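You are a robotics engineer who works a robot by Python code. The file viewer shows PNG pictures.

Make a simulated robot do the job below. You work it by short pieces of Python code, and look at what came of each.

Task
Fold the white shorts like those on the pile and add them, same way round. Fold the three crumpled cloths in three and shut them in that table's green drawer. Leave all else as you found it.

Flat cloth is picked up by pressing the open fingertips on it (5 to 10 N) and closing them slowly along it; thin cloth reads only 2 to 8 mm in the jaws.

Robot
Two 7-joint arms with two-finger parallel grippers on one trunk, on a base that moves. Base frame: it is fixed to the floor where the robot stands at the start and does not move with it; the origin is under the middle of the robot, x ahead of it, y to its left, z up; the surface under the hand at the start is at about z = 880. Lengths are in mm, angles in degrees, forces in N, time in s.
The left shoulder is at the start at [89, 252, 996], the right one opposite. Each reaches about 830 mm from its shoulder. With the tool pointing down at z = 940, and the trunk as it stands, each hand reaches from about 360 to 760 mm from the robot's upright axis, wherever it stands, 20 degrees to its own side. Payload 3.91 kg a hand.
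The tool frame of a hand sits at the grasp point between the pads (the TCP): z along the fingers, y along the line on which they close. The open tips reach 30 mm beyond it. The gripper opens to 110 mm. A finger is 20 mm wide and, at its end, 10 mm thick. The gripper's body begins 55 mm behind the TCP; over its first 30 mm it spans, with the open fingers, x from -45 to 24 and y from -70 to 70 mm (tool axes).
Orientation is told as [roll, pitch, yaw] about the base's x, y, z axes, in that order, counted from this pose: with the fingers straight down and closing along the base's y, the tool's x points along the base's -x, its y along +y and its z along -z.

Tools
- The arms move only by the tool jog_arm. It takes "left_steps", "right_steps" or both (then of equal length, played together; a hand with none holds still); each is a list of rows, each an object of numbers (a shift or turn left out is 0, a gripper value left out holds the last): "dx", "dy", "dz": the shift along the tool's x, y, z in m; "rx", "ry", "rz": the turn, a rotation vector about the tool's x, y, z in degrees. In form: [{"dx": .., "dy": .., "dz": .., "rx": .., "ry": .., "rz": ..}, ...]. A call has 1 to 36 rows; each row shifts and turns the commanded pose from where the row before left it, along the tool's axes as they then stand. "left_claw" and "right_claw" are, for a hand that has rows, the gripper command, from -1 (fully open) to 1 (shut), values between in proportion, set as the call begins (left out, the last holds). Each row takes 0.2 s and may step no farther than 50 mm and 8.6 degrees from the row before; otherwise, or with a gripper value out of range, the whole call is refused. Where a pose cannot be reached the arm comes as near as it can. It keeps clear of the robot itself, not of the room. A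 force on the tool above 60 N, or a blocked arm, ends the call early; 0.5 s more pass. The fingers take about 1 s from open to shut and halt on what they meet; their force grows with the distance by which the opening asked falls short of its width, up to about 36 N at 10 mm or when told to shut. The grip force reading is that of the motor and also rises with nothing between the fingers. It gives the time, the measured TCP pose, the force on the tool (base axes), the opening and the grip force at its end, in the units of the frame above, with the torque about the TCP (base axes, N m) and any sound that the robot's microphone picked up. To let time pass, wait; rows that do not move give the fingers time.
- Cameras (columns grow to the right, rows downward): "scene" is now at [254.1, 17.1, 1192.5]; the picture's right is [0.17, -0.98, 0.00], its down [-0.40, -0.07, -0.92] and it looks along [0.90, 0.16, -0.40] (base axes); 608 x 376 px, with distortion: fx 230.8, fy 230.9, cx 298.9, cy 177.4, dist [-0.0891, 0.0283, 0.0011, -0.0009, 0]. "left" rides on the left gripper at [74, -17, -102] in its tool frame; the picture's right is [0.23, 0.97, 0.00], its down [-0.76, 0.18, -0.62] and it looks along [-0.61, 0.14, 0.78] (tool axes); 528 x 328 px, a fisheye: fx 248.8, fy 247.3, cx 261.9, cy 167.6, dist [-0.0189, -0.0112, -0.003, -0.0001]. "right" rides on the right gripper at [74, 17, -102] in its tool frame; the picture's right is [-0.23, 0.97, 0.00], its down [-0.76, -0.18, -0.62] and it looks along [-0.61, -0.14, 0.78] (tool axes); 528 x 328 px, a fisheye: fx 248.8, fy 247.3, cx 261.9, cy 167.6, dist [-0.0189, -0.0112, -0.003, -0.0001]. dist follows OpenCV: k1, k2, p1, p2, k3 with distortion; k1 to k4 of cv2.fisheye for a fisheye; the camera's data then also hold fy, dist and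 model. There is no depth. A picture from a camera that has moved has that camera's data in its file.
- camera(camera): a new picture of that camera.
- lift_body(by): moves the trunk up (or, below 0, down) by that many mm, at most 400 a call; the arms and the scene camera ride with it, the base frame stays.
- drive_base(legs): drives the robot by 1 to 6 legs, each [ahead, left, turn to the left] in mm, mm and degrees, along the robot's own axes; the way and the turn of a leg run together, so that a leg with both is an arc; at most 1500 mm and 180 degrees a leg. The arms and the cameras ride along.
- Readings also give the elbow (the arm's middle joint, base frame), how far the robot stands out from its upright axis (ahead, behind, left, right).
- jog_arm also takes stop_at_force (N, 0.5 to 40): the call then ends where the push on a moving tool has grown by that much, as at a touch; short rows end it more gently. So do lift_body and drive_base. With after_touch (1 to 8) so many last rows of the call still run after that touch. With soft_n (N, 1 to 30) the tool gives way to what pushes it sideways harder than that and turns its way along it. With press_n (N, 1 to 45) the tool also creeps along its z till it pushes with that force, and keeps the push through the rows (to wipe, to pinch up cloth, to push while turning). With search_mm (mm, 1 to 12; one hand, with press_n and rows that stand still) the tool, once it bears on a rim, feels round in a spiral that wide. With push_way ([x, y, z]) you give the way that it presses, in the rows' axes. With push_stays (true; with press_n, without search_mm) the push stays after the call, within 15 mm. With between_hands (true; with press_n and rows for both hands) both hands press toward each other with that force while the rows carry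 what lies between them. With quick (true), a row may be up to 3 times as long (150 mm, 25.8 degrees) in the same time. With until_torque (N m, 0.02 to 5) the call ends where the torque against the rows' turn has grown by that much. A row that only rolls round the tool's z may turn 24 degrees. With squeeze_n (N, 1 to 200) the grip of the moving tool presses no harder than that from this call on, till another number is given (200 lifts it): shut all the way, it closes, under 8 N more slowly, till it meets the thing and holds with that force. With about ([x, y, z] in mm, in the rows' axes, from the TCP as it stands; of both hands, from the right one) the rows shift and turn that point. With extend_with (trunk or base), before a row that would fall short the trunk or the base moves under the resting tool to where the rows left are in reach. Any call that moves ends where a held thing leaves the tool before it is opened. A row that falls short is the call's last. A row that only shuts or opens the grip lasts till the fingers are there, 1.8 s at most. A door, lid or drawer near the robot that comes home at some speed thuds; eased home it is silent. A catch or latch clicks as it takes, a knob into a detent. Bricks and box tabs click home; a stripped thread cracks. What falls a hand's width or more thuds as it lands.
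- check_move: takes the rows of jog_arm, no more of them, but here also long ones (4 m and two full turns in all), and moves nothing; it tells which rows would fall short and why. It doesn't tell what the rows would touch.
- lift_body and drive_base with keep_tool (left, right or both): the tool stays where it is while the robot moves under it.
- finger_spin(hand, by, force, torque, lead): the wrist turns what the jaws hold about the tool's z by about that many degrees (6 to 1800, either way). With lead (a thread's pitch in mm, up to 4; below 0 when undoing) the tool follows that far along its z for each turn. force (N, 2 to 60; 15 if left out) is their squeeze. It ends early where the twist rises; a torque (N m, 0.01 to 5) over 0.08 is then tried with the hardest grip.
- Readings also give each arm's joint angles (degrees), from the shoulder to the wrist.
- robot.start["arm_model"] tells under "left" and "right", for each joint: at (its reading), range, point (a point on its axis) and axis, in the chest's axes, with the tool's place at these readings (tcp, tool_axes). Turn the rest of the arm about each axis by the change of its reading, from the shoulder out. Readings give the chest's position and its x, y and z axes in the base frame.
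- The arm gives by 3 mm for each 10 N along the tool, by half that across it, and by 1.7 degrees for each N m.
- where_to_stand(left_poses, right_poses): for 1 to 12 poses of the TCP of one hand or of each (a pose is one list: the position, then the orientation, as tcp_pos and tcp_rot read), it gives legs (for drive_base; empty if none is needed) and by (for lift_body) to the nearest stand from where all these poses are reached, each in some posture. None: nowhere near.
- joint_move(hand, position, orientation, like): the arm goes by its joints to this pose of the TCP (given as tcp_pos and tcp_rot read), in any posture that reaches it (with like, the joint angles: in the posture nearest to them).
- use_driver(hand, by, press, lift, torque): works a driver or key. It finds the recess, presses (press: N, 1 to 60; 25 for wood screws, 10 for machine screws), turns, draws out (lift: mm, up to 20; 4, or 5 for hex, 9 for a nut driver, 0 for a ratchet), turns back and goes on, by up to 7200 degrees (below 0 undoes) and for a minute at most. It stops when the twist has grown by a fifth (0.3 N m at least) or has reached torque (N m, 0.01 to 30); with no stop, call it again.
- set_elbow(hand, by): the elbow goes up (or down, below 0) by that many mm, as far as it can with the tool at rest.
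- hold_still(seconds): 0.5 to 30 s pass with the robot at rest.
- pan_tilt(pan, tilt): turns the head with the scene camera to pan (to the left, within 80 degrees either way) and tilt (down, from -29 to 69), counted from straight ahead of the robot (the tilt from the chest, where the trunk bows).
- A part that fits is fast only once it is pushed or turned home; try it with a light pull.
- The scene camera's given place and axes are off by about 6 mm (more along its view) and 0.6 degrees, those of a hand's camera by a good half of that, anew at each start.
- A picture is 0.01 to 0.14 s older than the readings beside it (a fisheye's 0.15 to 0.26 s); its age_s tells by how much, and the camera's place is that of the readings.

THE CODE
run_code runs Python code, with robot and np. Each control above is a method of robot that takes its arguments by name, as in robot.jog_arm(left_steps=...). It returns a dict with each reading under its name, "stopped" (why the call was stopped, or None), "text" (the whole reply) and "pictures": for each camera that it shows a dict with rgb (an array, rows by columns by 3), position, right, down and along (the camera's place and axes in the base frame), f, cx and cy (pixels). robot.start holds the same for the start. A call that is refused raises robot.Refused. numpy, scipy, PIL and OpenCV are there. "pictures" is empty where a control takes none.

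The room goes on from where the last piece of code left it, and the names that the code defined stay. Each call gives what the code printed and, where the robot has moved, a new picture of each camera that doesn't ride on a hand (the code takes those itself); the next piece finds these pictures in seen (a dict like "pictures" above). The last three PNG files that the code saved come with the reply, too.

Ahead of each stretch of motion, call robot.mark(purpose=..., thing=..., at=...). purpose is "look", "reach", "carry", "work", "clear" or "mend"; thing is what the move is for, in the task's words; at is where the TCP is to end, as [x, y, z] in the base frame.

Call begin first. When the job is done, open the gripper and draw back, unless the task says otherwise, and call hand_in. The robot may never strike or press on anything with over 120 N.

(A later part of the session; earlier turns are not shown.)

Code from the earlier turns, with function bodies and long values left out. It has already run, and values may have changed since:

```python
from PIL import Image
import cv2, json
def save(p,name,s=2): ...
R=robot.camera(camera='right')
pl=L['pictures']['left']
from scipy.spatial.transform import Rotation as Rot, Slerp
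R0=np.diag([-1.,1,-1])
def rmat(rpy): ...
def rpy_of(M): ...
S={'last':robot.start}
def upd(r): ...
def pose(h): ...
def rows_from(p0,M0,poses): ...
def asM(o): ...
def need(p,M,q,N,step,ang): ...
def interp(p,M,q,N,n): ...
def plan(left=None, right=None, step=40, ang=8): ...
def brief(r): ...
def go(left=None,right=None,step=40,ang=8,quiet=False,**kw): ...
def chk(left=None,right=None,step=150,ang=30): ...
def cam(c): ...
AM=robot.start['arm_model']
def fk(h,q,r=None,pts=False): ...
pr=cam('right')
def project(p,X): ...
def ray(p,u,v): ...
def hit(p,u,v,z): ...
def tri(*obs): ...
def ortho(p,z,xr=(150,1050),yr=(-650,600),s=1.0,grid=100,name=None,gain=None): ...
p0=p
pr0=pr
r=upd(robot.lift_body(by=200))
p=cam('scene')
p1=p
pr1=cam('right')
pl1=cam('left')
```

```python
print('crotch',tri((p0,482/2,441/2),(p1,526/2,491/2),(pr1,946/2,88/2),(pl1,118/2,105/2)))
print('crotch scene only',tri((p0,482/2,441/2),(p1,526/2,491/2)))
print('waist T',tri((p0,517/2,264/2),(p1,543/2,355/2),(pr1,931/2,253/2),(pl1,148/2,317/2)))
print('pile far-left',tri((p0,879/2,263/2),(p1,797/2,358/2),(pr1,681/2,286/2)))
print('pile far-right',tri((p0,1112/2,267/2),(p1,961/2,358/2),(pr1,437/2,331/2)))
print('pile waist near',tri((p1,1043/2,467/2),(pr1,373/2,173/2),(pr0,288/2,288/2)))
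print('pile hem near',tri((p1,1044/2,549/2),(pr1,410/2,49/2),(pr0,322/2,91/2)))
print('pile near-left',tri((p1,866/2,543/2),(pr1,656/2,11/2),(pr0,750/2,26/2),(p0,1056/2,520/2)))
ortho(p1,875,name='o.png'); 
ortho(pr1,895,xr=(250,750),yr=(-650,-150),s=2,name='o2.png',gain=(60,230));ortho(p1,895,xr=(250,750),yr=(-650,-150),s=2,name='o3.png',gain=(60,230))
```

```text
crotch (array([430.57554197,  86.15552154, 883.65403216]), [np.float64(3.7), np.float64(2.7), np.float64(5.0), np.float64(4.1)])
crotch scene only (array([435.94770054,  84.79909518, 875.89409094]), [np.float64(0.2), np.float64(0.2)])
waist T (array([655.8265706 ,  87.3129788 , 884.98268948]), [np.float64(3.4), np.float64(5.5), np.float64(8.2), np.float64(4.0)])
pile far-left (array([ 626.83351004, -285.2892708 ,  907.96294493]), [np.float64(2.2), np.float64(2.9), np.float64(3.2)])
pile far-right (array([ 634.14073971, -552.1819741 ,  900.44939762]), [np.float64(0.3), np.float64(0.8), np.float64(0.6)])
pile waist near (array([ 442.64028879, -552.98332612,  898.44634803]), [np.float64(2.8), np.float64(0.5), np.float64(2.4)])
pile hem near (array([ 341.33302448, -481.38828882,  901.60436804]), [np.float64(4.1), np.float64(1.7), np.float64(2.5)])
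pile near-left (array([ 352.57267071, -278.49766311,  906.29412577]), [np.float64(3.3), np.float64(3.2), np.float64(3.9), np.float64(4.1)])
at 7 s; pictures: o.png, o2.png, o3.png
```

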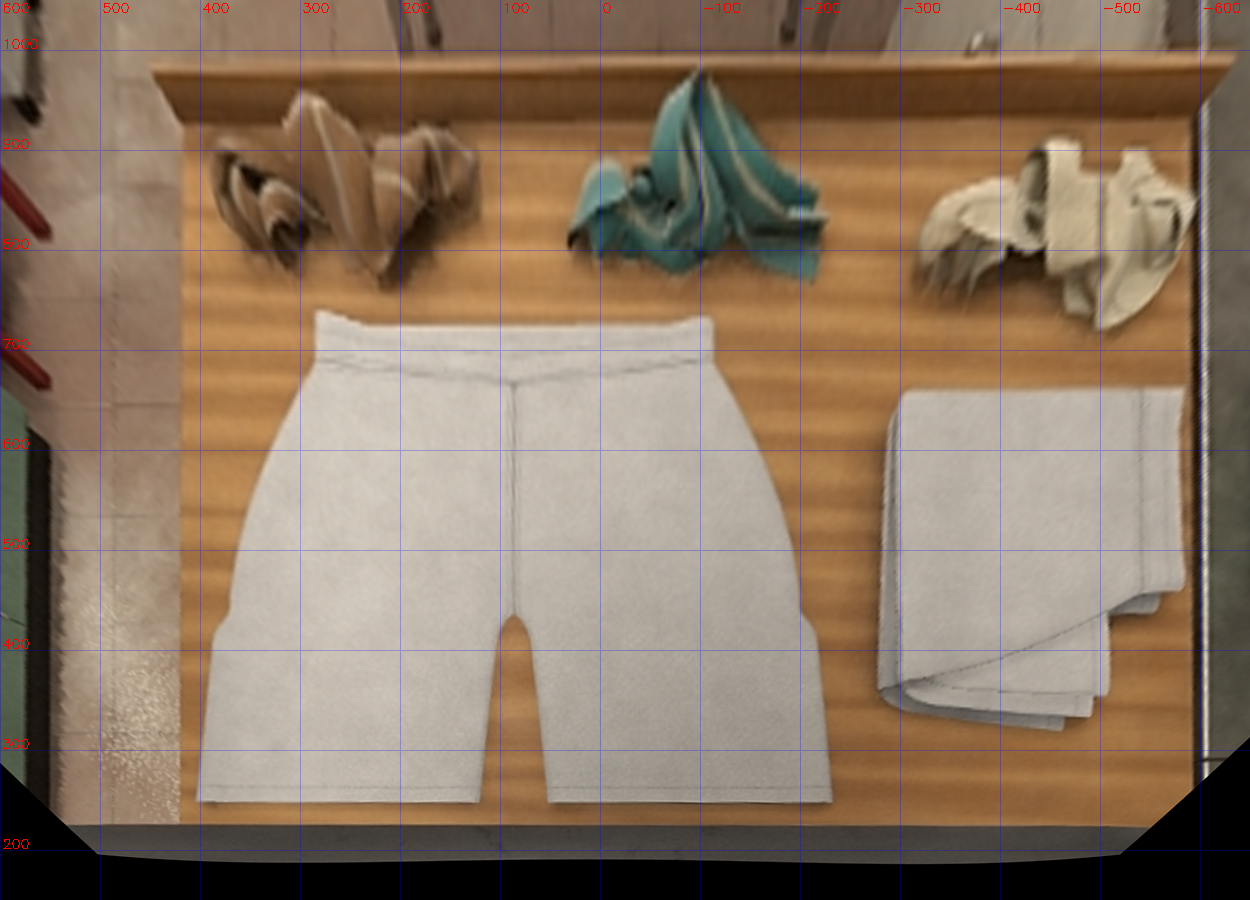

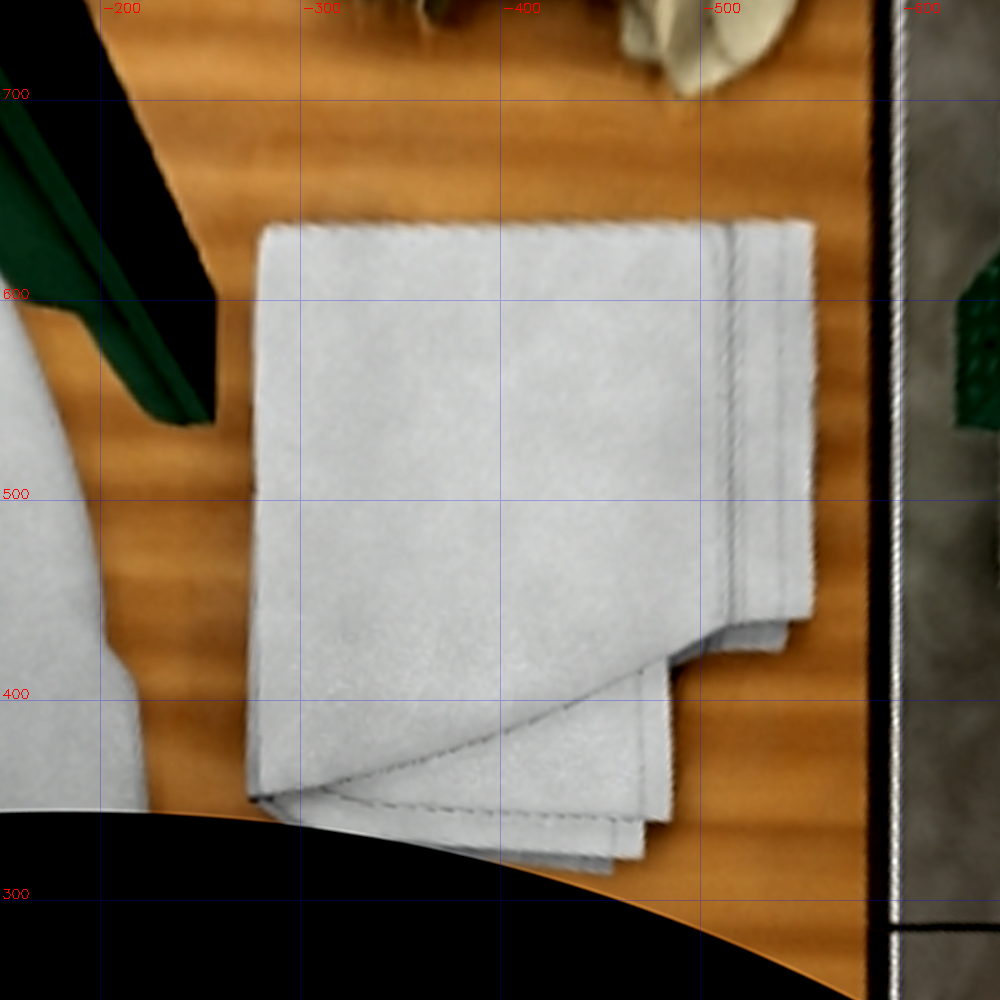

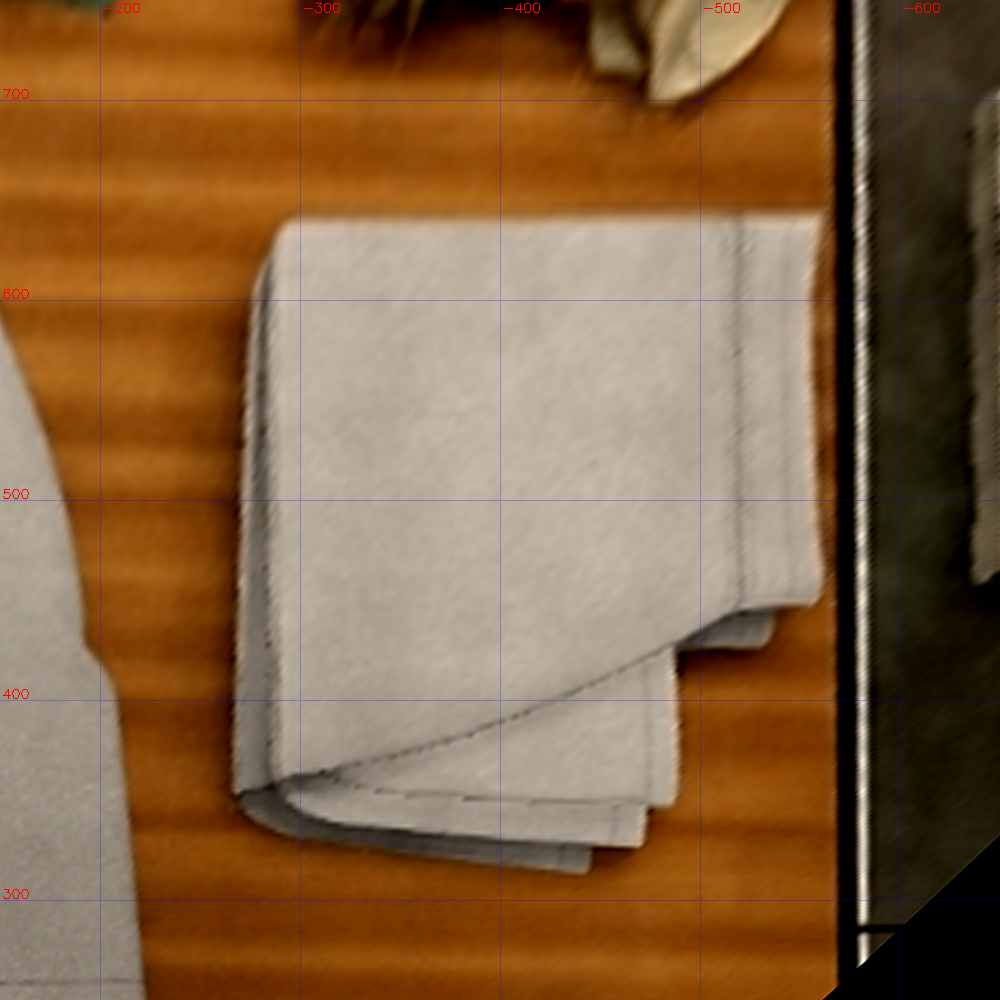

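```python
robot.mark(purpose='look',thing='room beside the table',at=[412,432,1110])
upd(robot.pan_tilt(pan=80,tilt=50)); pA=cam('scene'); save(pA,'a.png')
upd(robot.pan_tilt(pan=-80,tilt=50)); pB=cam('scene'); save(pB,'b.png')
for uv in ((115,190),(0,335)): print(hit(p1,*uv,0))
```

```text
[1393.47219909 1535.01069239    0.        ]
[ 395.22641942 1540.08090598    0.        ]
at 12 s; pictures: scene, a.png, b.png
```

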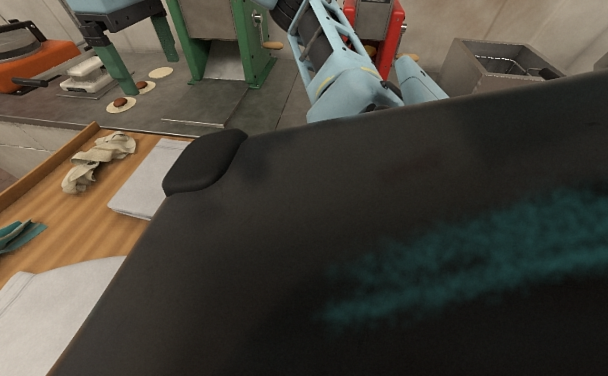

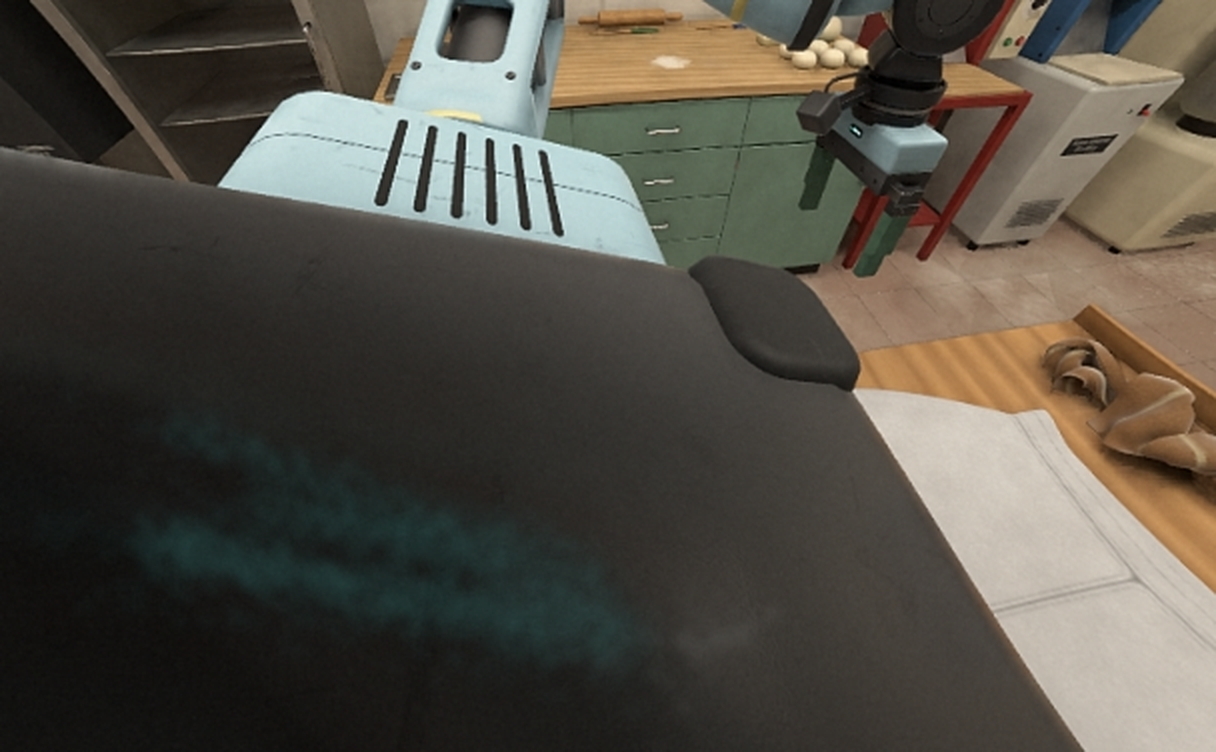

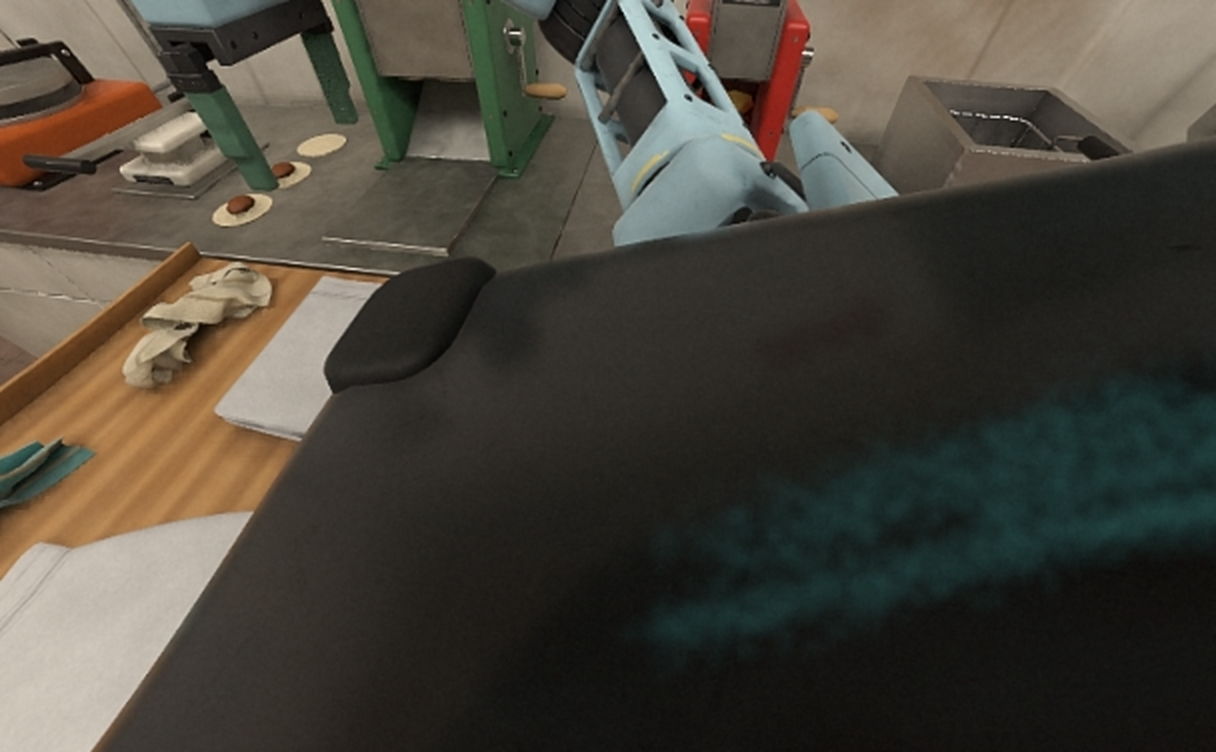

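```python
from scipy.optimize import least_squares
def Rz(a): return Rot.from_euler('z',a,degrees=True).as_matrix()
def Rx(a): return Rot.from_euler('x',a,degrees=True).as_matrix()
def Ry(a): return Rot.from_euler('y',a,degrees=True).as_matrix()
def chest(base,lift):
    # lift: mm above the starting trunk height
    t=lift/200.; x=74.2+(28-74.2)*t; z=1007.5+196.7*t; b=35.96+(19.92-35.96)*t
    return np.array([base[0],base[1],0])+Rz(base[2])@np.array([x,0,z]), Rz(base[2])@Ry(b)
AX={h:[np.array(a)/np.linalg.norm(a) for a in AM[h]['axis']] for h in AM}
def rod(a,t):
    K=np.array([[0,-a[2],a[1]],[a[2],0,-a[0]],[-a[1],a[0],0]]); return np.eye(3)+np.sin(t)*K+(1-np.cos(t))*K@K
def fkc(h,q):
    m=AM[h];Rr=np.eye(3);t=np.zeros(3);P=[];A=[]
    for i in range(7):
        p=np.array(m['point'][i]);P.append(Rr@p+t);A.append(Rr@AX[h][i])
        Rm=rod(AX[h][i],np.radians(q[i]-m['at'][i])); t=t+Rr@(p-Rm@p); Rr=Rr@Rm
    return Rr@np.array(m['tcp'])+t, Rr@np.array(m['tool_axes']).T, np.array(P), np.array(A)
RG=np.array(AM['left']['range']); MID=RG.mean(1); HALF=(RG[:,1]-RG[:,0])/2
def ik(h,p,M,base,lift,q0,it=80,cen=0.1):
    c,C=chest(base,lift); pt=C.T@(np.array(p,float)-c); Mt=C.T@asM(M); q=np.array(q0,float)
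    for k in range(it):
        x,N,P,A=fkc(h,q); e=np.r_[pt-x,200*Rot.from_matrix(Mt@N.T).as_rotvec()]
        J=np.r_[np.cross(A,x-P).T,200*A.T]; n=(q-MID)/HALF
        w=1/(1+0*n); Ji=J.T@np.linalg.inv(J@J.T+100*np.eye(6)); en=np.linalg.norm(e)
        dq=np.degrees(Ji@(e*min(1,80/(en+1e-9))))
        if k<it-15: dq+=(np.eye(7)-Ji@J)@(-cen*60*n**5)
        q=np.clip(q+dq,RG[:,0]+1,RG[:,1]-1)
    x,N,P,A=fkc(h,q); err=np.linalg.norm(np.r_[pt-x,200*Rot.from_matrix(Mt@N.T).as_rotvec()])
    return q,err,np.array([C@v+c for v in list(P)+[x]])
def segd(a,b,c,d):
    t=np.linspace(0,1,12)[:,None]; return np.linalg.norm((a+(b-a)*t)[:,None]-(c+(d-c)*t)[None],axis=2).min()
def armgap(PL,PR):
    sg=lambda P:[(P[1],P[3]),(P[3],P[5]),(P[5],P[7])]
    return min(segd(*s,*t) for s in sg(PL) for t in sg(PR))
seeds=[[24,106,21,117,108,-90,32],[110,45,-60,90,-60,80,-90],[110,45,-60,90,110,-80,70],[60,30,-20,90,-20,60,-60],[60,30,-20,90,150,-60,100]]
def best(h,p,M,base,lift):
    out=[]
    for s in seeds:
        q,e,P=ik(h,p,M,base,lift,s)
        out.append((e>2,np.abs((q-MID)/HALF).max() if e<=2 else e,q,e,P))
    out.sort(key=lambda o:(o[0],o[1])); return out
for lift in (100,200):
  for base in ([0,650,-40],[60,680,-50],[150,720,-60],[-40,560,-35]):
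    l=best('left',[700,255,905],Ry(-15)@R0,base,lift)[0]; r_=best('right',[280,370,905],R0,base,lift)[0]
    print(lift,base,l[2].round(),round(l[3],1),r_[2].round(),round(r_[3],1),'gap',round(armgap(l[4],r_[4])))
```

```text
100 [0, 650, -40] [117. -12. -87.   3.  75. -79.  51.] 62.0 [ 124.   21.  -96.  116.  -87.   84. -125.] 0.0 gap 184
100 [60, 680, -50] [115.   3. -77.  20.  64. -86.  67.] 0.0 [122.  20. -94. 118.  92. -86.  48.] 0.0 gap 270
100 [150, 720, -60] [121.  23. -99.  59. -99.  87. -83.] 0.0 [122.  26. -94. 124.  92. -86.  38.] 0.0 gap 371
100 [-40, 560, -35] [ 125.   20. -108.   62.  -87.   73. -103.] 103.4 [ 124.    9.  -96.  111.  -86.   83. -114.] 0.0 gap 269
200 [0, 650, -40] [ 97.  -7. -95.  23.  85. -61.  36.] 195.4 [101.  20. -98. 109.  78. -82.  50.] 0.0 gap 188
200 [60, 680, -50] [ 99.   1. -83.  18.  66. -72.  67.] 28.7 [101.  20. -99. 111.  78. -82.  43.] 0.0 gap 256
200 [150, 720, -60] [ 102.   16.  -98.   43. -103.   78.  -89.] 0.0 [100.  25. -98. 117.  76. -83.  33.] 0.0 gap 351
200 [-40, 560, -35] [ 100.  -10. -104.    3.  -85.   70. -137.] 91.1 [ 104.    9. -102.  104.  -99.   79. -118.] 0.0 gap 142
at 12 s; pictures: none, as the robot has not moved
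```

```python
robot.mark(purpose='reach',thing='white shorts',at=[12,432,1110])
upd(robot.pan_tilt(pan=0,tilt=52))
r=upd(robot.drive_base(legs=[[-400,0,0]])); print(r['text'])
p2=cam('scene'); save(p2,'s.png')
pl2=cam('left'); save(pl2,'l.png'); pr2=cam('right'); save(pr2,'r.png')
```

```text
time: 16.8
left_tcp_pos: [12.6, 431.8, 1110.8]
left_tcp_rot: [0.0, 0.5, 0.0]
left_contact_force: [-0.1, 0.1, 0.0]
left_torque: [-0.01, -0.01, 0.0]
left_grip_width: 110.0
left_grip_force: 0.0
left_joint angles: [0.4, 118.6, 19.0, 108.5, 115.0, -79.6, 25.8]
left_elbow: [-271.0, 539.9, 1346.0]
right_tcp_pos: [-0.5, -400.7, 1230.7]
right_tcp_rot: [0.2, -0.2, 0.0]
right_contact_force: [0.0, -0.1, -0.1]
right_torque: [0.02, 0.01, 0.02]
right_grip_width: 110.0
right_grip_force: 0.1
right_joint angles: [144.4, 68.6, -92.9, 103.4, -69.8, 114.8, -141.2]
right_elbow: [-232.1, -551.0, 1281.0]
trunk travel left (down, up): [-454.0, 60.0]
robot x, y, heading: [-397.1, 0.0, -0.1]
stands out: [460.0, 280.0, 620.0, 620.0]
chest position: [-373.9, 0.2, 1204.2]
chest axes: [[0.9404, -0.0015, -0.3401], [0.0016, 1.0, 0.0], [0.3401, -0.0005, 0.9404]]
head pan, tilt: [0.0, 52.1]
at 17 s; pictures: scene, s.png, l.png, r.png
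```

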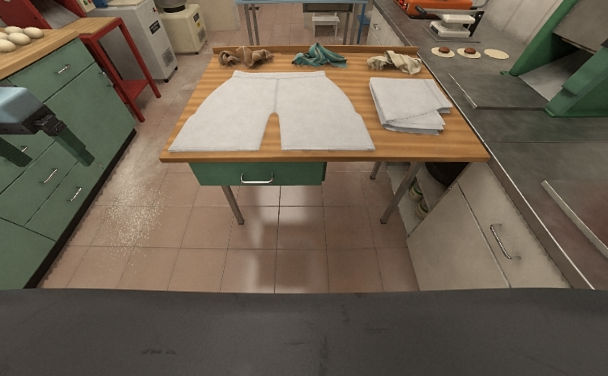

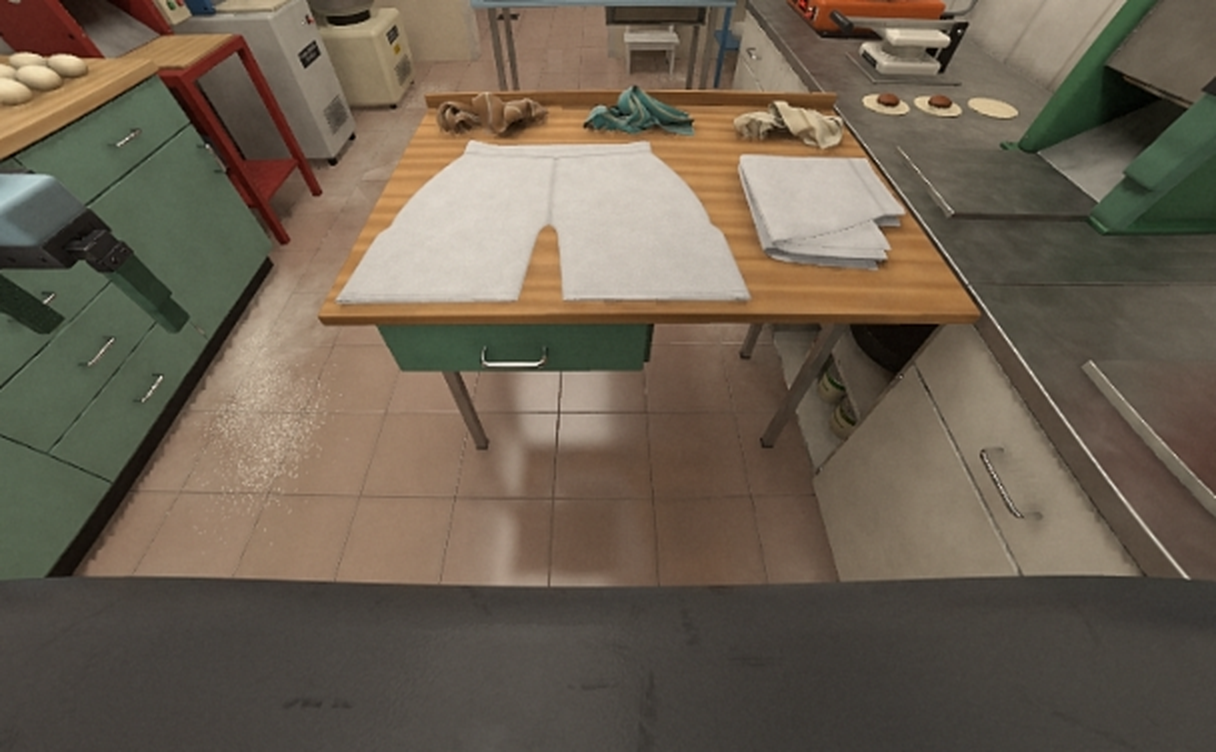

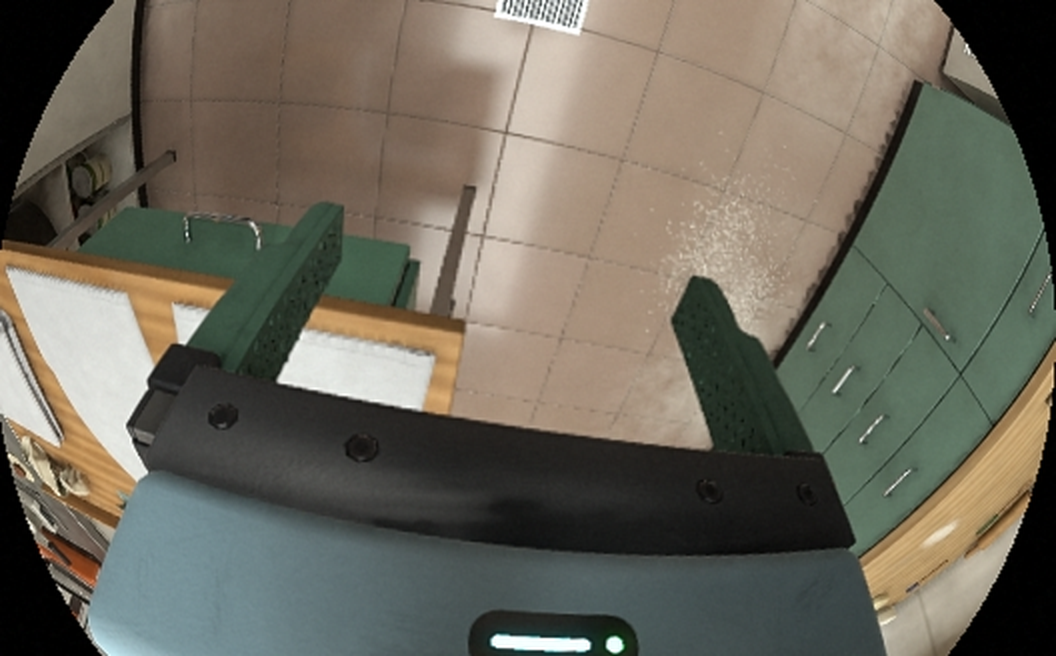

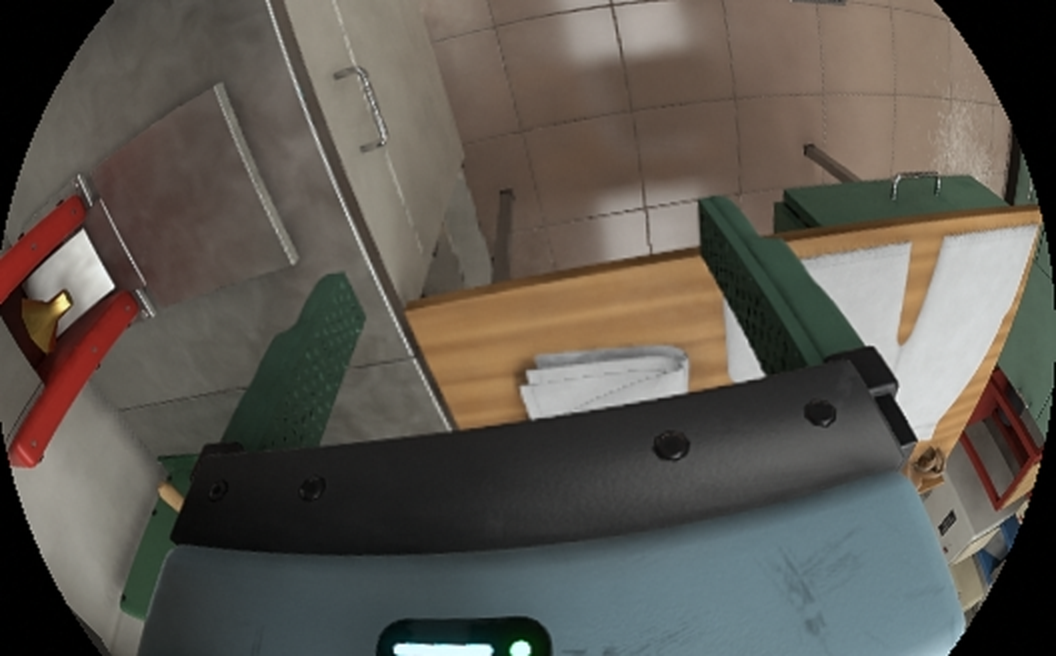

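```python
print('legs',hit(p2,482/2,448/2,0),hit(p2,767/2,446/2,0),hit(p2,746/2,358/2,0),hit(pl2,469/2,187/2,0),hit(pr2,506/2,191/2,0))
print('tri leg',tri((p2,482/2,448/2),(pl2,469/2,187/2),(pr2,809/2,147/2)))
print('table front-left top',tri((p2,318/2,317/2),(pl2,461/2,334/2)), hit(p2,318/2,317/2,876))
print('table front-right top',tri((p2,980/2,316/2),(pr2,405/2,310/2)), hit(p2,980/2,316/2,876))
print('hem',tri((p2,337/2,302/2),(pl2,434/2,353/2),(p1,177/2,664/2)))
print('hem in',tri((p2,562/2,300/2),(pl2,128/2,294/2),(p1,543/2,675/2),(pr2,911/2,242/2)))
print('drawer BL',tri((p2,401/2,370/2),(pl2,409/2,243/2),(pr2,971/2,178/2)))
print('drawer BR',tri((p2,643/2,369/2),(pl2,123/2,208/2),(pr2,784/2,189/2)))
print('handle baseL',tri((p2,485/2,347/2),(pl2,257/2,248/2),(pr2,938/2,193/2)))
print('handle baseR',tri((p2,546/2,347/2),(pl2,188/2,240/2),(pr2,895/2,198/2)))
print('handle mid',tri((p2,514/2,364/2),(pl2,224/2,218/2),(pr2,917/2,175/2)))
def crop(p,box,s,name):
    im=Image.fromarray(p['rgb']).crop(box); im.resize((im.width*s,im.height*s),Image.LANCZOS).save(name)
crop(p2,(350,60,480,150),8,'a.png'); crop(pr2,(240,160,370,230),8,'b.png'); crop(p2,(150,130,350,230),6,'c.png')
```

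```text
legs [438.9866917  376.50205701   0.        ] [ 442.43113021 -558.4687814     0.        ] [ 807.74610654 -559.89741164    0.        ] [422.5515035  382.57220751   0.        ] [ 440.97935659 -550.52993621    0.        ]
tri leg (array([431.36908406, 379.43465173,  13.00023413]), [np.float64(6.5), np.float64(13.4), np.float64(12.3)])
table front-left top (array([219.24311467, 421.49440447, 865.82832052]), [np.float64(1.7), np.float64(1.7)]) [212.155864   413.57737516 876.        ]
table front-right top (array([ 220.62164767, -592.9919058 ,  868.48600953]), [np.float64(1.1), np.float64(1.1)]) [ 214.9623578  -584.13909751  876.        ]
hem (array([247.86694288, 401.69234292, 868.94949697]), [np.float64(1.9), np.float64(4.5), np.float64(3.9)])
hem in (array([243.45027553,  53.51878491, 876.48282817]), [np.float64(1.4), np.float64(5.1), np.float64(4.9), np.float64(5.5)])
drawer BL (array([222.36501625, 344.53794375, 728.8907266 ]), [np.float64(4.9), np.float64(9.6), np.float64(9.6)])
drawer BR (array([222.94658231, -75.28934644, 727.53207504]), [np.float64(3.2), np.float64(3.4), np.float64(2.1)])
handle baseL (array([218.85780451, 184.74342425, 791.86289259]), [np.float64(5.7), np.float64(7.2), np.float64(5.2)])
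handle baseR (array([221.92554672,  87.74234201, 789.6350513 ]), [np.float64(5.7), np.float64(6.1), np.float64(5.5)])
handle mid (array([192.02332436, 137.74931141, 782.2305303 ]), [np.float64(6.8), np.float64(6.6), np.float64(5.0)])
at 17 s; pictures: a.png, b.png, c.png
```

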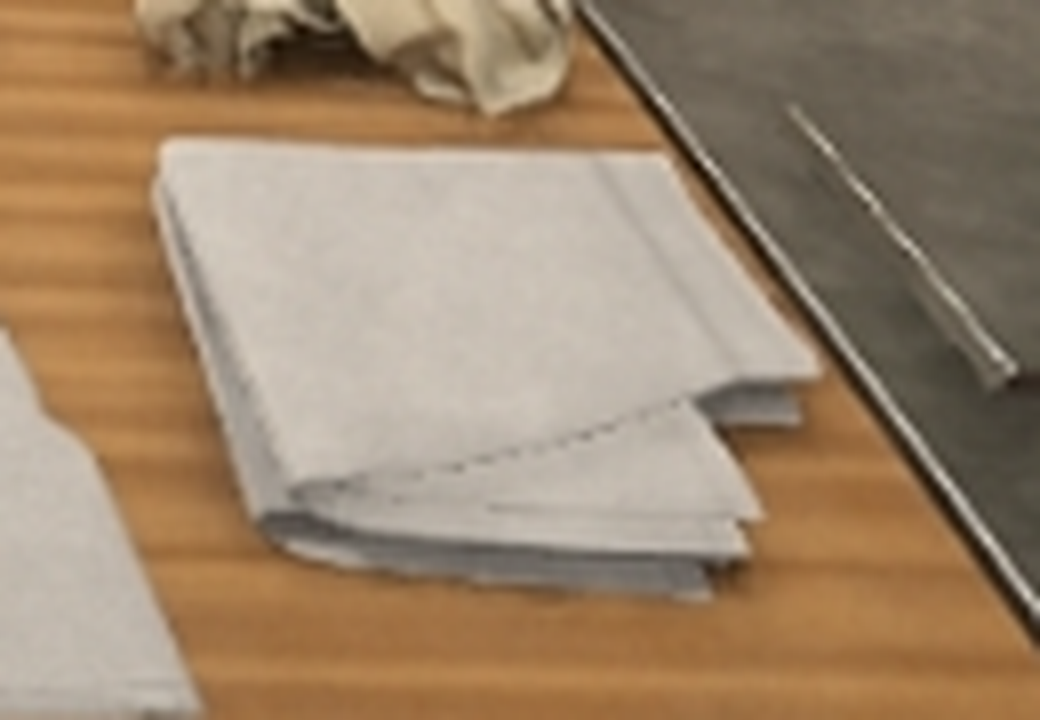

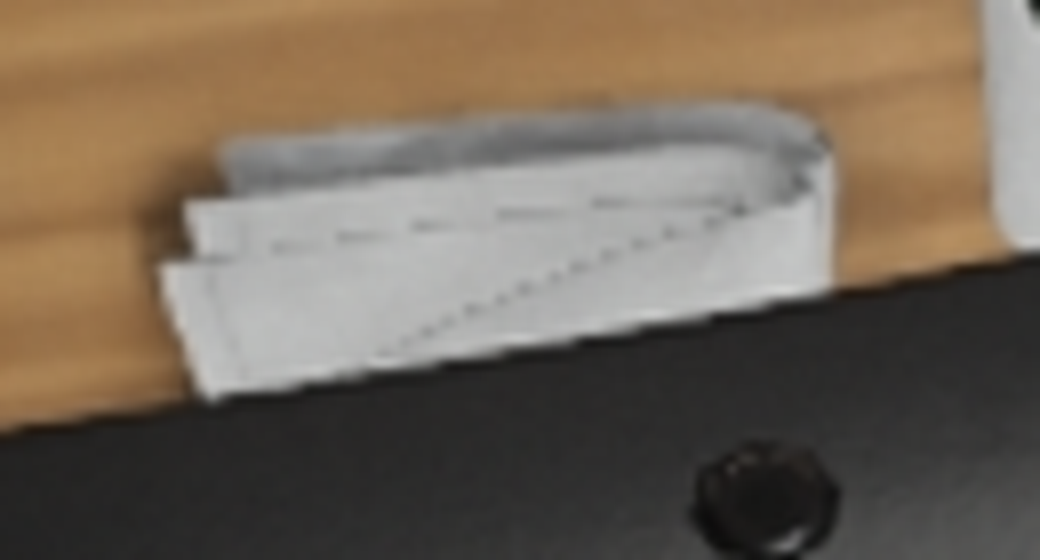

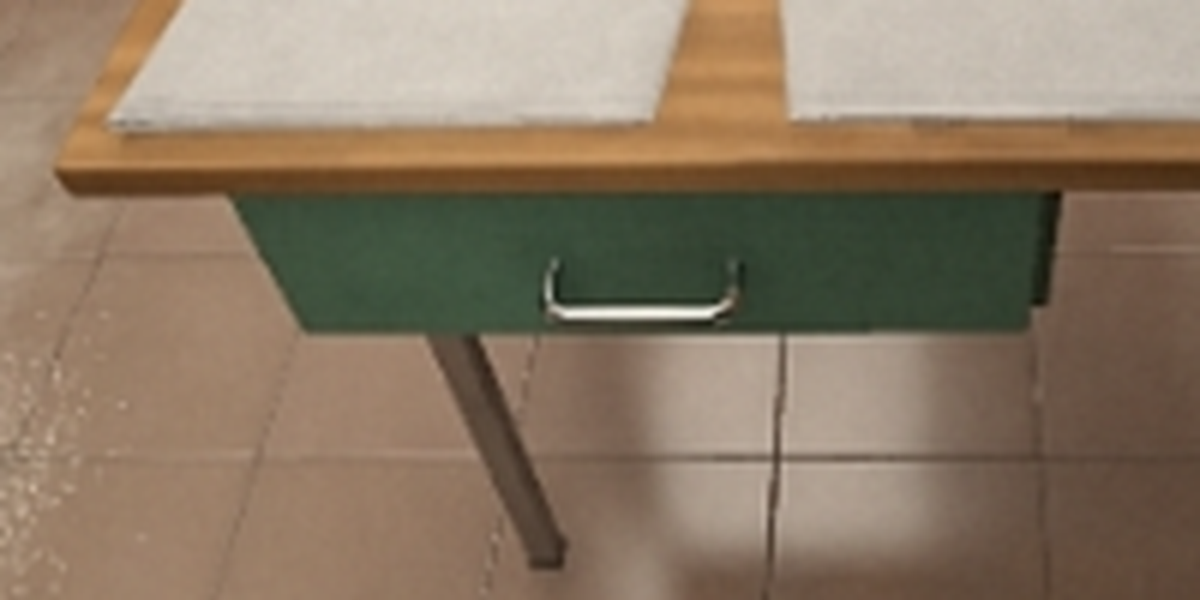

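```python
a=ortho(pl2,150,xr=(-400,500),yr=(-600,700),s=0.6); b=ortho(pr2,150,xr=(-400,500),yr=(-600,700),s=0.6)
Image.fromarray(np.vstack([a,b])).save('a.png')
def P6(p,rpy): return list(p)+list(rpy)
print(robot.where_to_stand(left_poses=[P6([670,265,900],[0,-15,0])],right_poses=[P6([285,370,900],[0,0,0])])['text'])
print(robot.where_to_stand(left_poses=[P6([670,-90,900],[30,-15,0])],right_poses=[P6([285,-200,900],[30,0,0])])['text'])
print(robot.where_to_stand(left_poses=[P6([830,250,900],[0,0,0])])['text'])
print(robot.where_to_stand(right_poses=[P6([830,-450,900],[0,0,0])])['text'])
```

```text
legs: [[450.0, 375.0, 0.0], [0.0, 0.0, -30.0]]
by: 0.0
legs: [[450.0, -150.0, 0.0], [0.0, 0.0, -15.0]]
by: -100.0
legs: [[525.0, 525.0, 0.0], [0.0, 0.0, -90.0]]
by: 0.0
legs: [[450.0, -225.0, 0.0], [0.0, 0.0, 30.0]]
by: -100.0
at 17 s; pictures: scene, a.png
```

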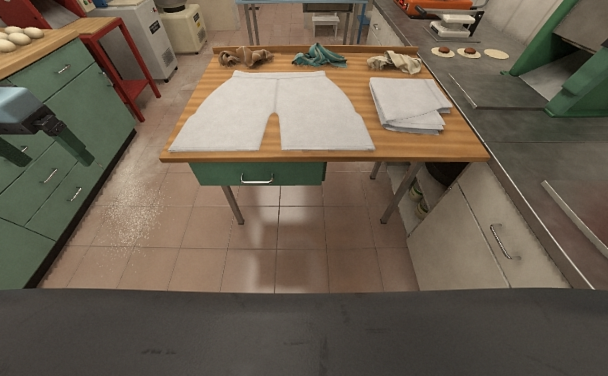

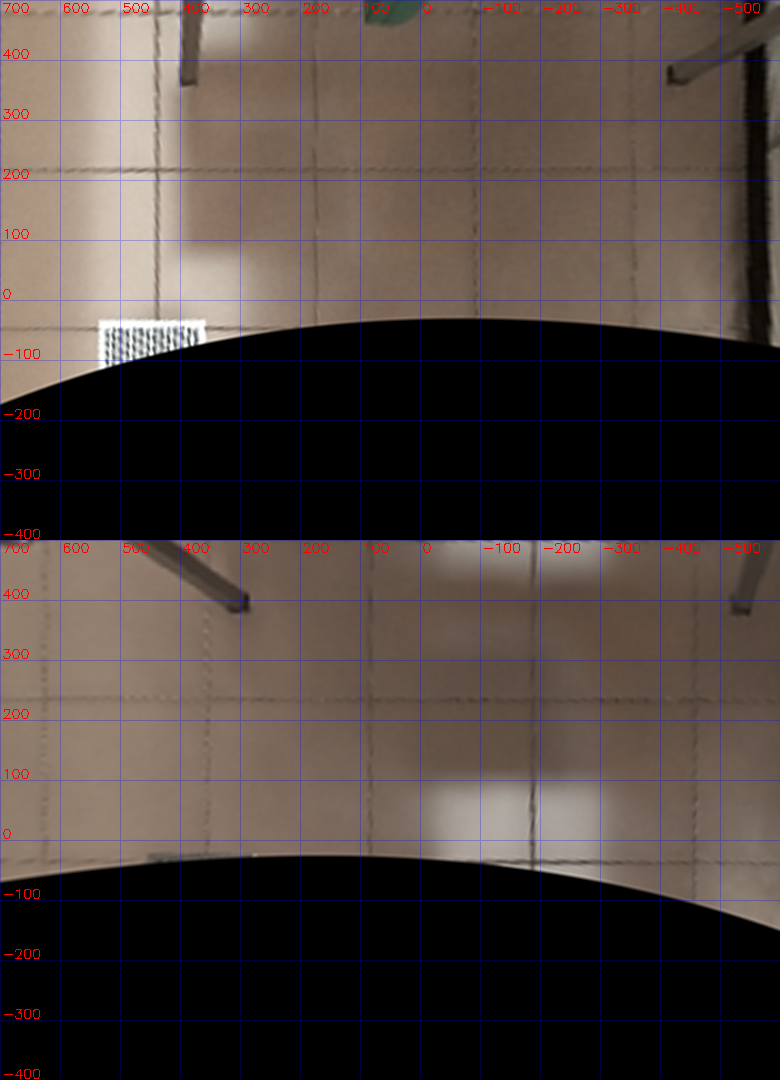

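```python
def ik(h,p,M,base,lift,q0,reg=0.02):
    c,C=chest(base,lift); pt=C.T@(np.array(p,float)-c); Mt=C.T@asM(M)
    def f(q):
        x,N,P,A=fkc(h,q); n=(q-MID)/HALF
        return np.r_[x-pt,200*Rot.from_matrix(N@Mt.T).as_rotvec(),1.5*n**3]
    def jac(q):
        x,N,P,A=fkc(h,q); n=(q-MID)/HALF
        return np.r_[np.r_[np.cross(A,x-P).T,200*A.T]*np.pi/180,np.diag(4.5*n**2/HALF)]
    s=least_squares(f,np.clip(q0,RG[:,0]+1.1,RG[:,1]-1.1),jac,bounds=(RG[:,0]+1,RG[:,1]-1),max_nfev=60)
    q=s.x; x,N,P,A=fkc(h,q)
    return q,np.linalg.norm(f(q)[:6]),np.array([C@v+c for v in list(P)+[x]])
ZT=872
def tiltM(yaw=0,roll=0,pitch=0): return Rx(roll)@Ry(pitch)@Rz(yaw)@R0
for lift in (100,):
  for base in ([0,520,-35],[20,580,-42],[50,620,-48],[80,660,-52],[120,700,-58]):
    l=best('left',[690,245,903],tiltM(pitch=-15),base,lift); r_=best('right',[282,360,903],tiltM(),base,lift)
    print(lift,base,'corner',np.hypot(base[0]-218,base[1]-420).round(),'leg',np.hypot(base[0]-440,base[1]-380).round(),'gap',round(armgap(l[0][4],r_[0][4])))
    for o in l[:3]: print('   L',o[2].round(),round(o[3],1),o[4][3].round())
    for o in r_[:3]: print('   R',o[2].round(),round(o[3],1),o[4][3].round())
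```

```text
100 [0, 520, -35] corner 240.0 leg 462.0 gap 235
   L [ 119.    8.  -96.   39.  -99.   81. -113.] 0.0 [ 485.  511. 1099.]
   L [ 119.    8.  -96.   39.  -99.   81. -113.] 0.0 [ 485.  511. 1099.]
   L [115.   8. -85.  39.  71. -85.  66.] 0.0 [ 485.  512. 1084.]
   R [ 126.    7.  -97.  118.  -86.   81. -105.] 0.0 [ 176.   74. 1140.]
   R [ 126.    7.  -97.  118.  -86.   81. -105.] 0.0 [ 176.   74. 1140.]
   R [125.   7. -96. 118.  93. -82.  75.] 0.0 [ 176.   73. 1133.]
100 [20, 580, -42] corner 255.0 leg 465.0 gap 267
   L [ 119.   11.  -96.   39.  -99.   82. -108.] 0.0 [ 509.  524. 1100.]
   L [ 119.   11.  -96.   39.  -99.   82. -108.] 0.0 [ 509.  524. 1100.]
   L [116.  11. -86.  40.  71. -86.  71.] 0.0 [ 510.  524. 1085.]
   R [ 126.   11.  -97.  118.  -86.   81. -116.] 0.0 [ 123.   99. 1138.]
   R [ 126.   11.  -97.  118.  -86.   81. -116.] 0.0 [ 123.   99. 1138.]
   R [125.  11. -96. 118.  93. -83.  64.] 0.0 [ 123.   98. 1131.]
100 [50, 620, -48] corner 261.0 leg 458.0 gap 306
   L [ 120.   17.  -98.   48.  -98.   83. -100.] 0.0 [ 553.  540. 1105.]
   L [ 120.   17.  -98.   48.  -98.   83. -100.] 0.0 [ 553.  540. 1105.]
   L [117.  17. -89.  48.  74. -87.  80.] 0.0 [ 554.  541. 1090.]
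   R [ 126.   14.  -98.  119.  -86.   81. -123.] 0.0 [  90.  122. 1137.]
   R [ 126.   14.  -98.  119.  -86.   81. -123.] 0.0 [  90.  122. 1137.]
   R [124.  14. -96. 119.  93. -83.  57.] 0.0 [  90.  121. 1131.]
100 [80, 660, -52] corner 277.0 leg 456.0 gap 327
   L [120.  17. -99.  49. -98.  84. -95.] 0.0 [ 577.  546. 1106.]
   L [120.  17. -99.  49. -98.  84. -95.] 0.0 [ 577.  546. 1106.]
   L [117.  17. -90.  49.  75. -88.  84.] 0.0 [ 578.  547. 1092.]
   R [124.  19. -97. 121.  93. -83.  49.] 0.0 [  61.  148. 1129.]
   R [124.  19. -97. 121.  93. -83.  49.] 0.0 [  61.  148. 1129.]
   R [ 125.   19.  -98.  121.  -87.   82. -131.] 0.0 [  61.  148. 1134.]
100 [120, 700, -58] corner 297.0 leg 453.0 gap 350
   L [ 121.   21. -100.   55.  -98.   85.  -87.] 0.0 [ 618.  552. 1110.]
   L [ 121.   21. -100.   55.  -98.   85.  -87.] 0.0 [ 618.  552. 1110.]
   L [118.  21. -93.  55.  77. -89.  92.] 0.0 [ 620.  553. 1096.]
   R [124.  22. -97. 121.  93. -83.  40.] 0.0 [  29.  187. 1127.]
   R [124.  22. -97. 121.  93. -83.  40.] 0.0 [  29.  187. 1127.]
   R [ 125.   22.  -98.  121.  -87.   82. -140.] 0.0 [  29.  187. 1132.]
at 17 s; pictures: none, as the robot has not moved
```

```python
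def basepose(): return np.array(S['last']['robot x, y, heading'],float)
def leg(b0,b1):
    d=(Rz(-b0[2])@np.array([b1[0]-b0[0],b1[1]-b0[1],0]))[:2]; th=np.radians(b1[2]-b0[2])
    if abs(th)>1e-4:
        V=np.array([[np.sin(th),-(1-np.cos(th))],[1-np.cos(th),np.sin(th)]])/th; d=np.linalg.solve(V,d)
    return [float(d[0]),float(d[1]),float(b1[2]-b0[2])]
def drive(*bs,**kw):
    b=basepose(); legs=[]
    for t in bs: legs.append(leg(b,t)); b=np.array(t,float)
    r=upd(robot.drive_base(legs=legs,**kw)); brief(r); return r
robot.mark(purpose='reach',thing='white shorts',at=[645,605,1010])
r=drive([50,620,-48])
print(r['stands out'])
```

```text
t=24.1 stopped=None base=[41.3, 608.3, -48.0]
 left [639.6, 589.0, 1110.3] [0.0, 0.5, -48.1] F[0.2, 0.3, -0.1] w110.0 g0.1
 right [11.4, 43.0, 1230.2] [0.2, -0.2, -48.1] F[0.0, 0.2, 0.0] w110.0 g0.1
 cut short: leg 1
[460.0, 280.0, 620.0, 620.0]
at 24 s; pictures: scene
```

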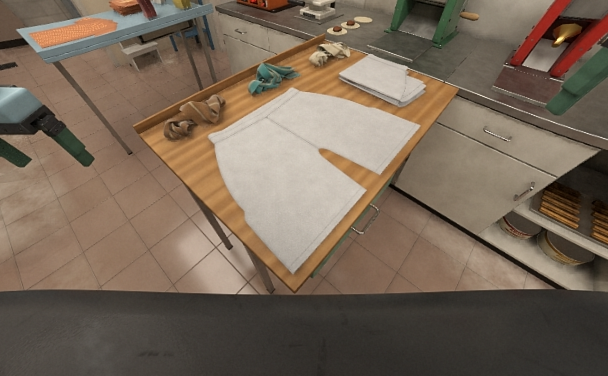

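```python
print(r['text']); print(leg([-397.1,0,-0.1],[50,620,-48]))
p3=cam('scene'); ortho(p3,874,name='o.png')
```

```text
time: 24.1
left_tcp_pos: [639.6, 589.0, 1110.3]
left_tcp_rot: [0.0, 0.5, -48.1]
left_contact_force: [0.2, 0.3, -0.1]
left_torque: [-0.04, 0.02, 0.0]
left_grip_width: 110.0
left_grip_force: 0.1
left_joint angles: [0.3, 118.6, 19.0, 108.6, 115.0, -79.6, 25.8]
left_elbow: [530.1, 871.9, 1346.3]
right_tcp_pos: [11.4, 43.0, 1230.2]
right_tcp_rot: [0.2, -0.2, -48.1]
right_contact_force: [0.0, 0.2, 0.0]
right_torque: [-0.03, -0.01, 0.0]
right_grip_width: 110.0
right_grip_force: 0.1
right_joint angles: [144.4, 68.7, -92.9, 103.4, -69.8, 114.8, -141.2]
right_elbow: [-255.8, 114.9, 1279.9]
trunk travel left (down, up): [-454.0, 60.0]
robot x, y, heading: [41.3, 608.3, -48.0]
stands out: [460.0, 280.0, 620.0, 620.0]
chest position: [60.4, 588.8, 1204.2]
chest axes: [[0.6264, -0.7011, -0.3407], [0.7457, 0.6663, -0.0003], [0.2272, -0.2538, 0.9402]]
head pan, tilt: [0.0, 52.1]
cut short: leg 1
[160.24233038894306, 770.6330016566258, -47.9]
at 24 s; pictures: o.png
```

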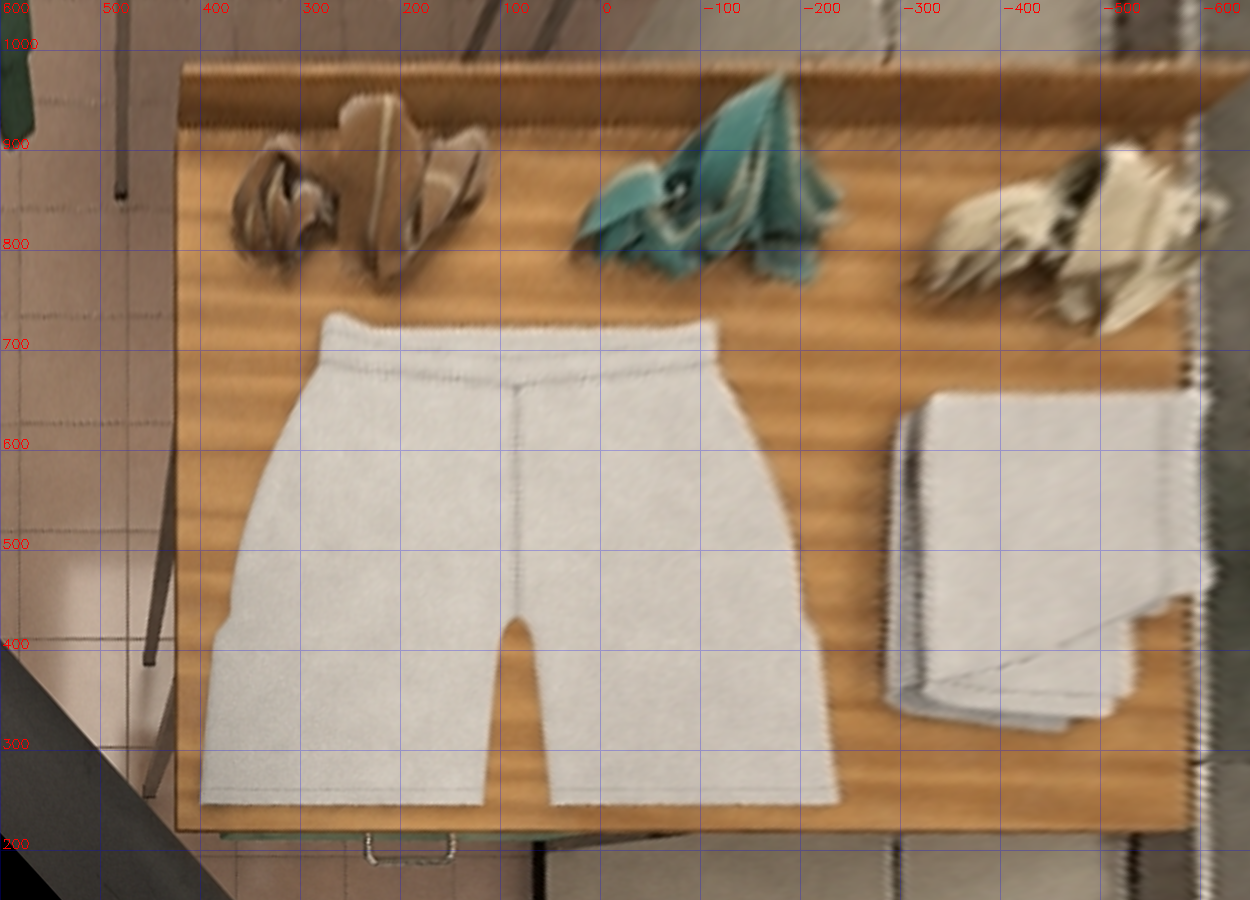

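```python
def jm(h,p,M,like=None):
    kw={} if like is None else {'like':[float(x) for x in like]}
    r=upd(robot.joint_move(hand=h,position=[float(x) for x in p],orientation=[float(x) for x in rpy_of(asM(M))],**kw)); brief(r); print(r[h+'_joint angles']); return r
def claw(w): return float(np.clip(1-2*w/110.,-1,1))
robot.mark(purpose='reach',thing='white shorts',at=[690,240,1000])
r=upd(robot.lift_body(by=-100)); print(r['chest position'],r['chest axes'],chest(basepose(),100))
ML=tiltM(pitch=-15)
jm('left',[680,250,1000],ML,[117,17,-89,48,74,-87,80])
robot.mark(purpose='reach',thing='white shorts',at=[275,352,1000])
jm('right',[275,345,1000],tiltM(),[124,14,-96,119,93,-83,57])
pl=cam('left');pr=cam('right');save(pl,'l.png');save(pr,'r.png')
```

```text
[79.7, 567.0, 1099.8] [[0.5742, -0.6426, -0.5073], [0.7457, 0.6663, 0.0], [0.338, -0.3783, 0.8618]] (array([  75.59257398,  570.32529942, 1105.85      ]), array([[ 0.5911359 ,  0.74314483,  0.31351893],
       [-0.65652293,  0.66913061, -0.34819804],
       [-0.46854668,  0.        ,  0.88343874]]))
t=31.0 stopped=None base=[41.4, 608.3, -48.0]
 left [679.4, 249.8, 1000.4] [-0.1, -15.1, 0.0] F[0.0, -0.1, -0.6] w110.0 g0.1
 right [11.2, 42.8, 1129.6] [0.1, -0.1, -48.0] F[-0.1, 0.0, 0.3] w110.0 g0.0
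[128.9, 21.3, -88.5, 55.0, 78.8, -95.8, 80.4]
t=37.0 stopped=None base=[41.4, 608.3, -48.0]
 left [679.5, 249.9, 1000.2] [-0.2, -15.1, 0.0] F[-0.1, 0.0, -0.4] w110.0 g0.1
 right [274.3, 344.9, 1000.0] [-0.1, 0.0, 0.1] F[0.0, -0.1, -0.2] w110.0 g0.0
[133.4, 14.6, -83.6, 116.9, 105.5, -92.9, 55.1]
at 37 s; pictures: scene, l.png, r.png
```

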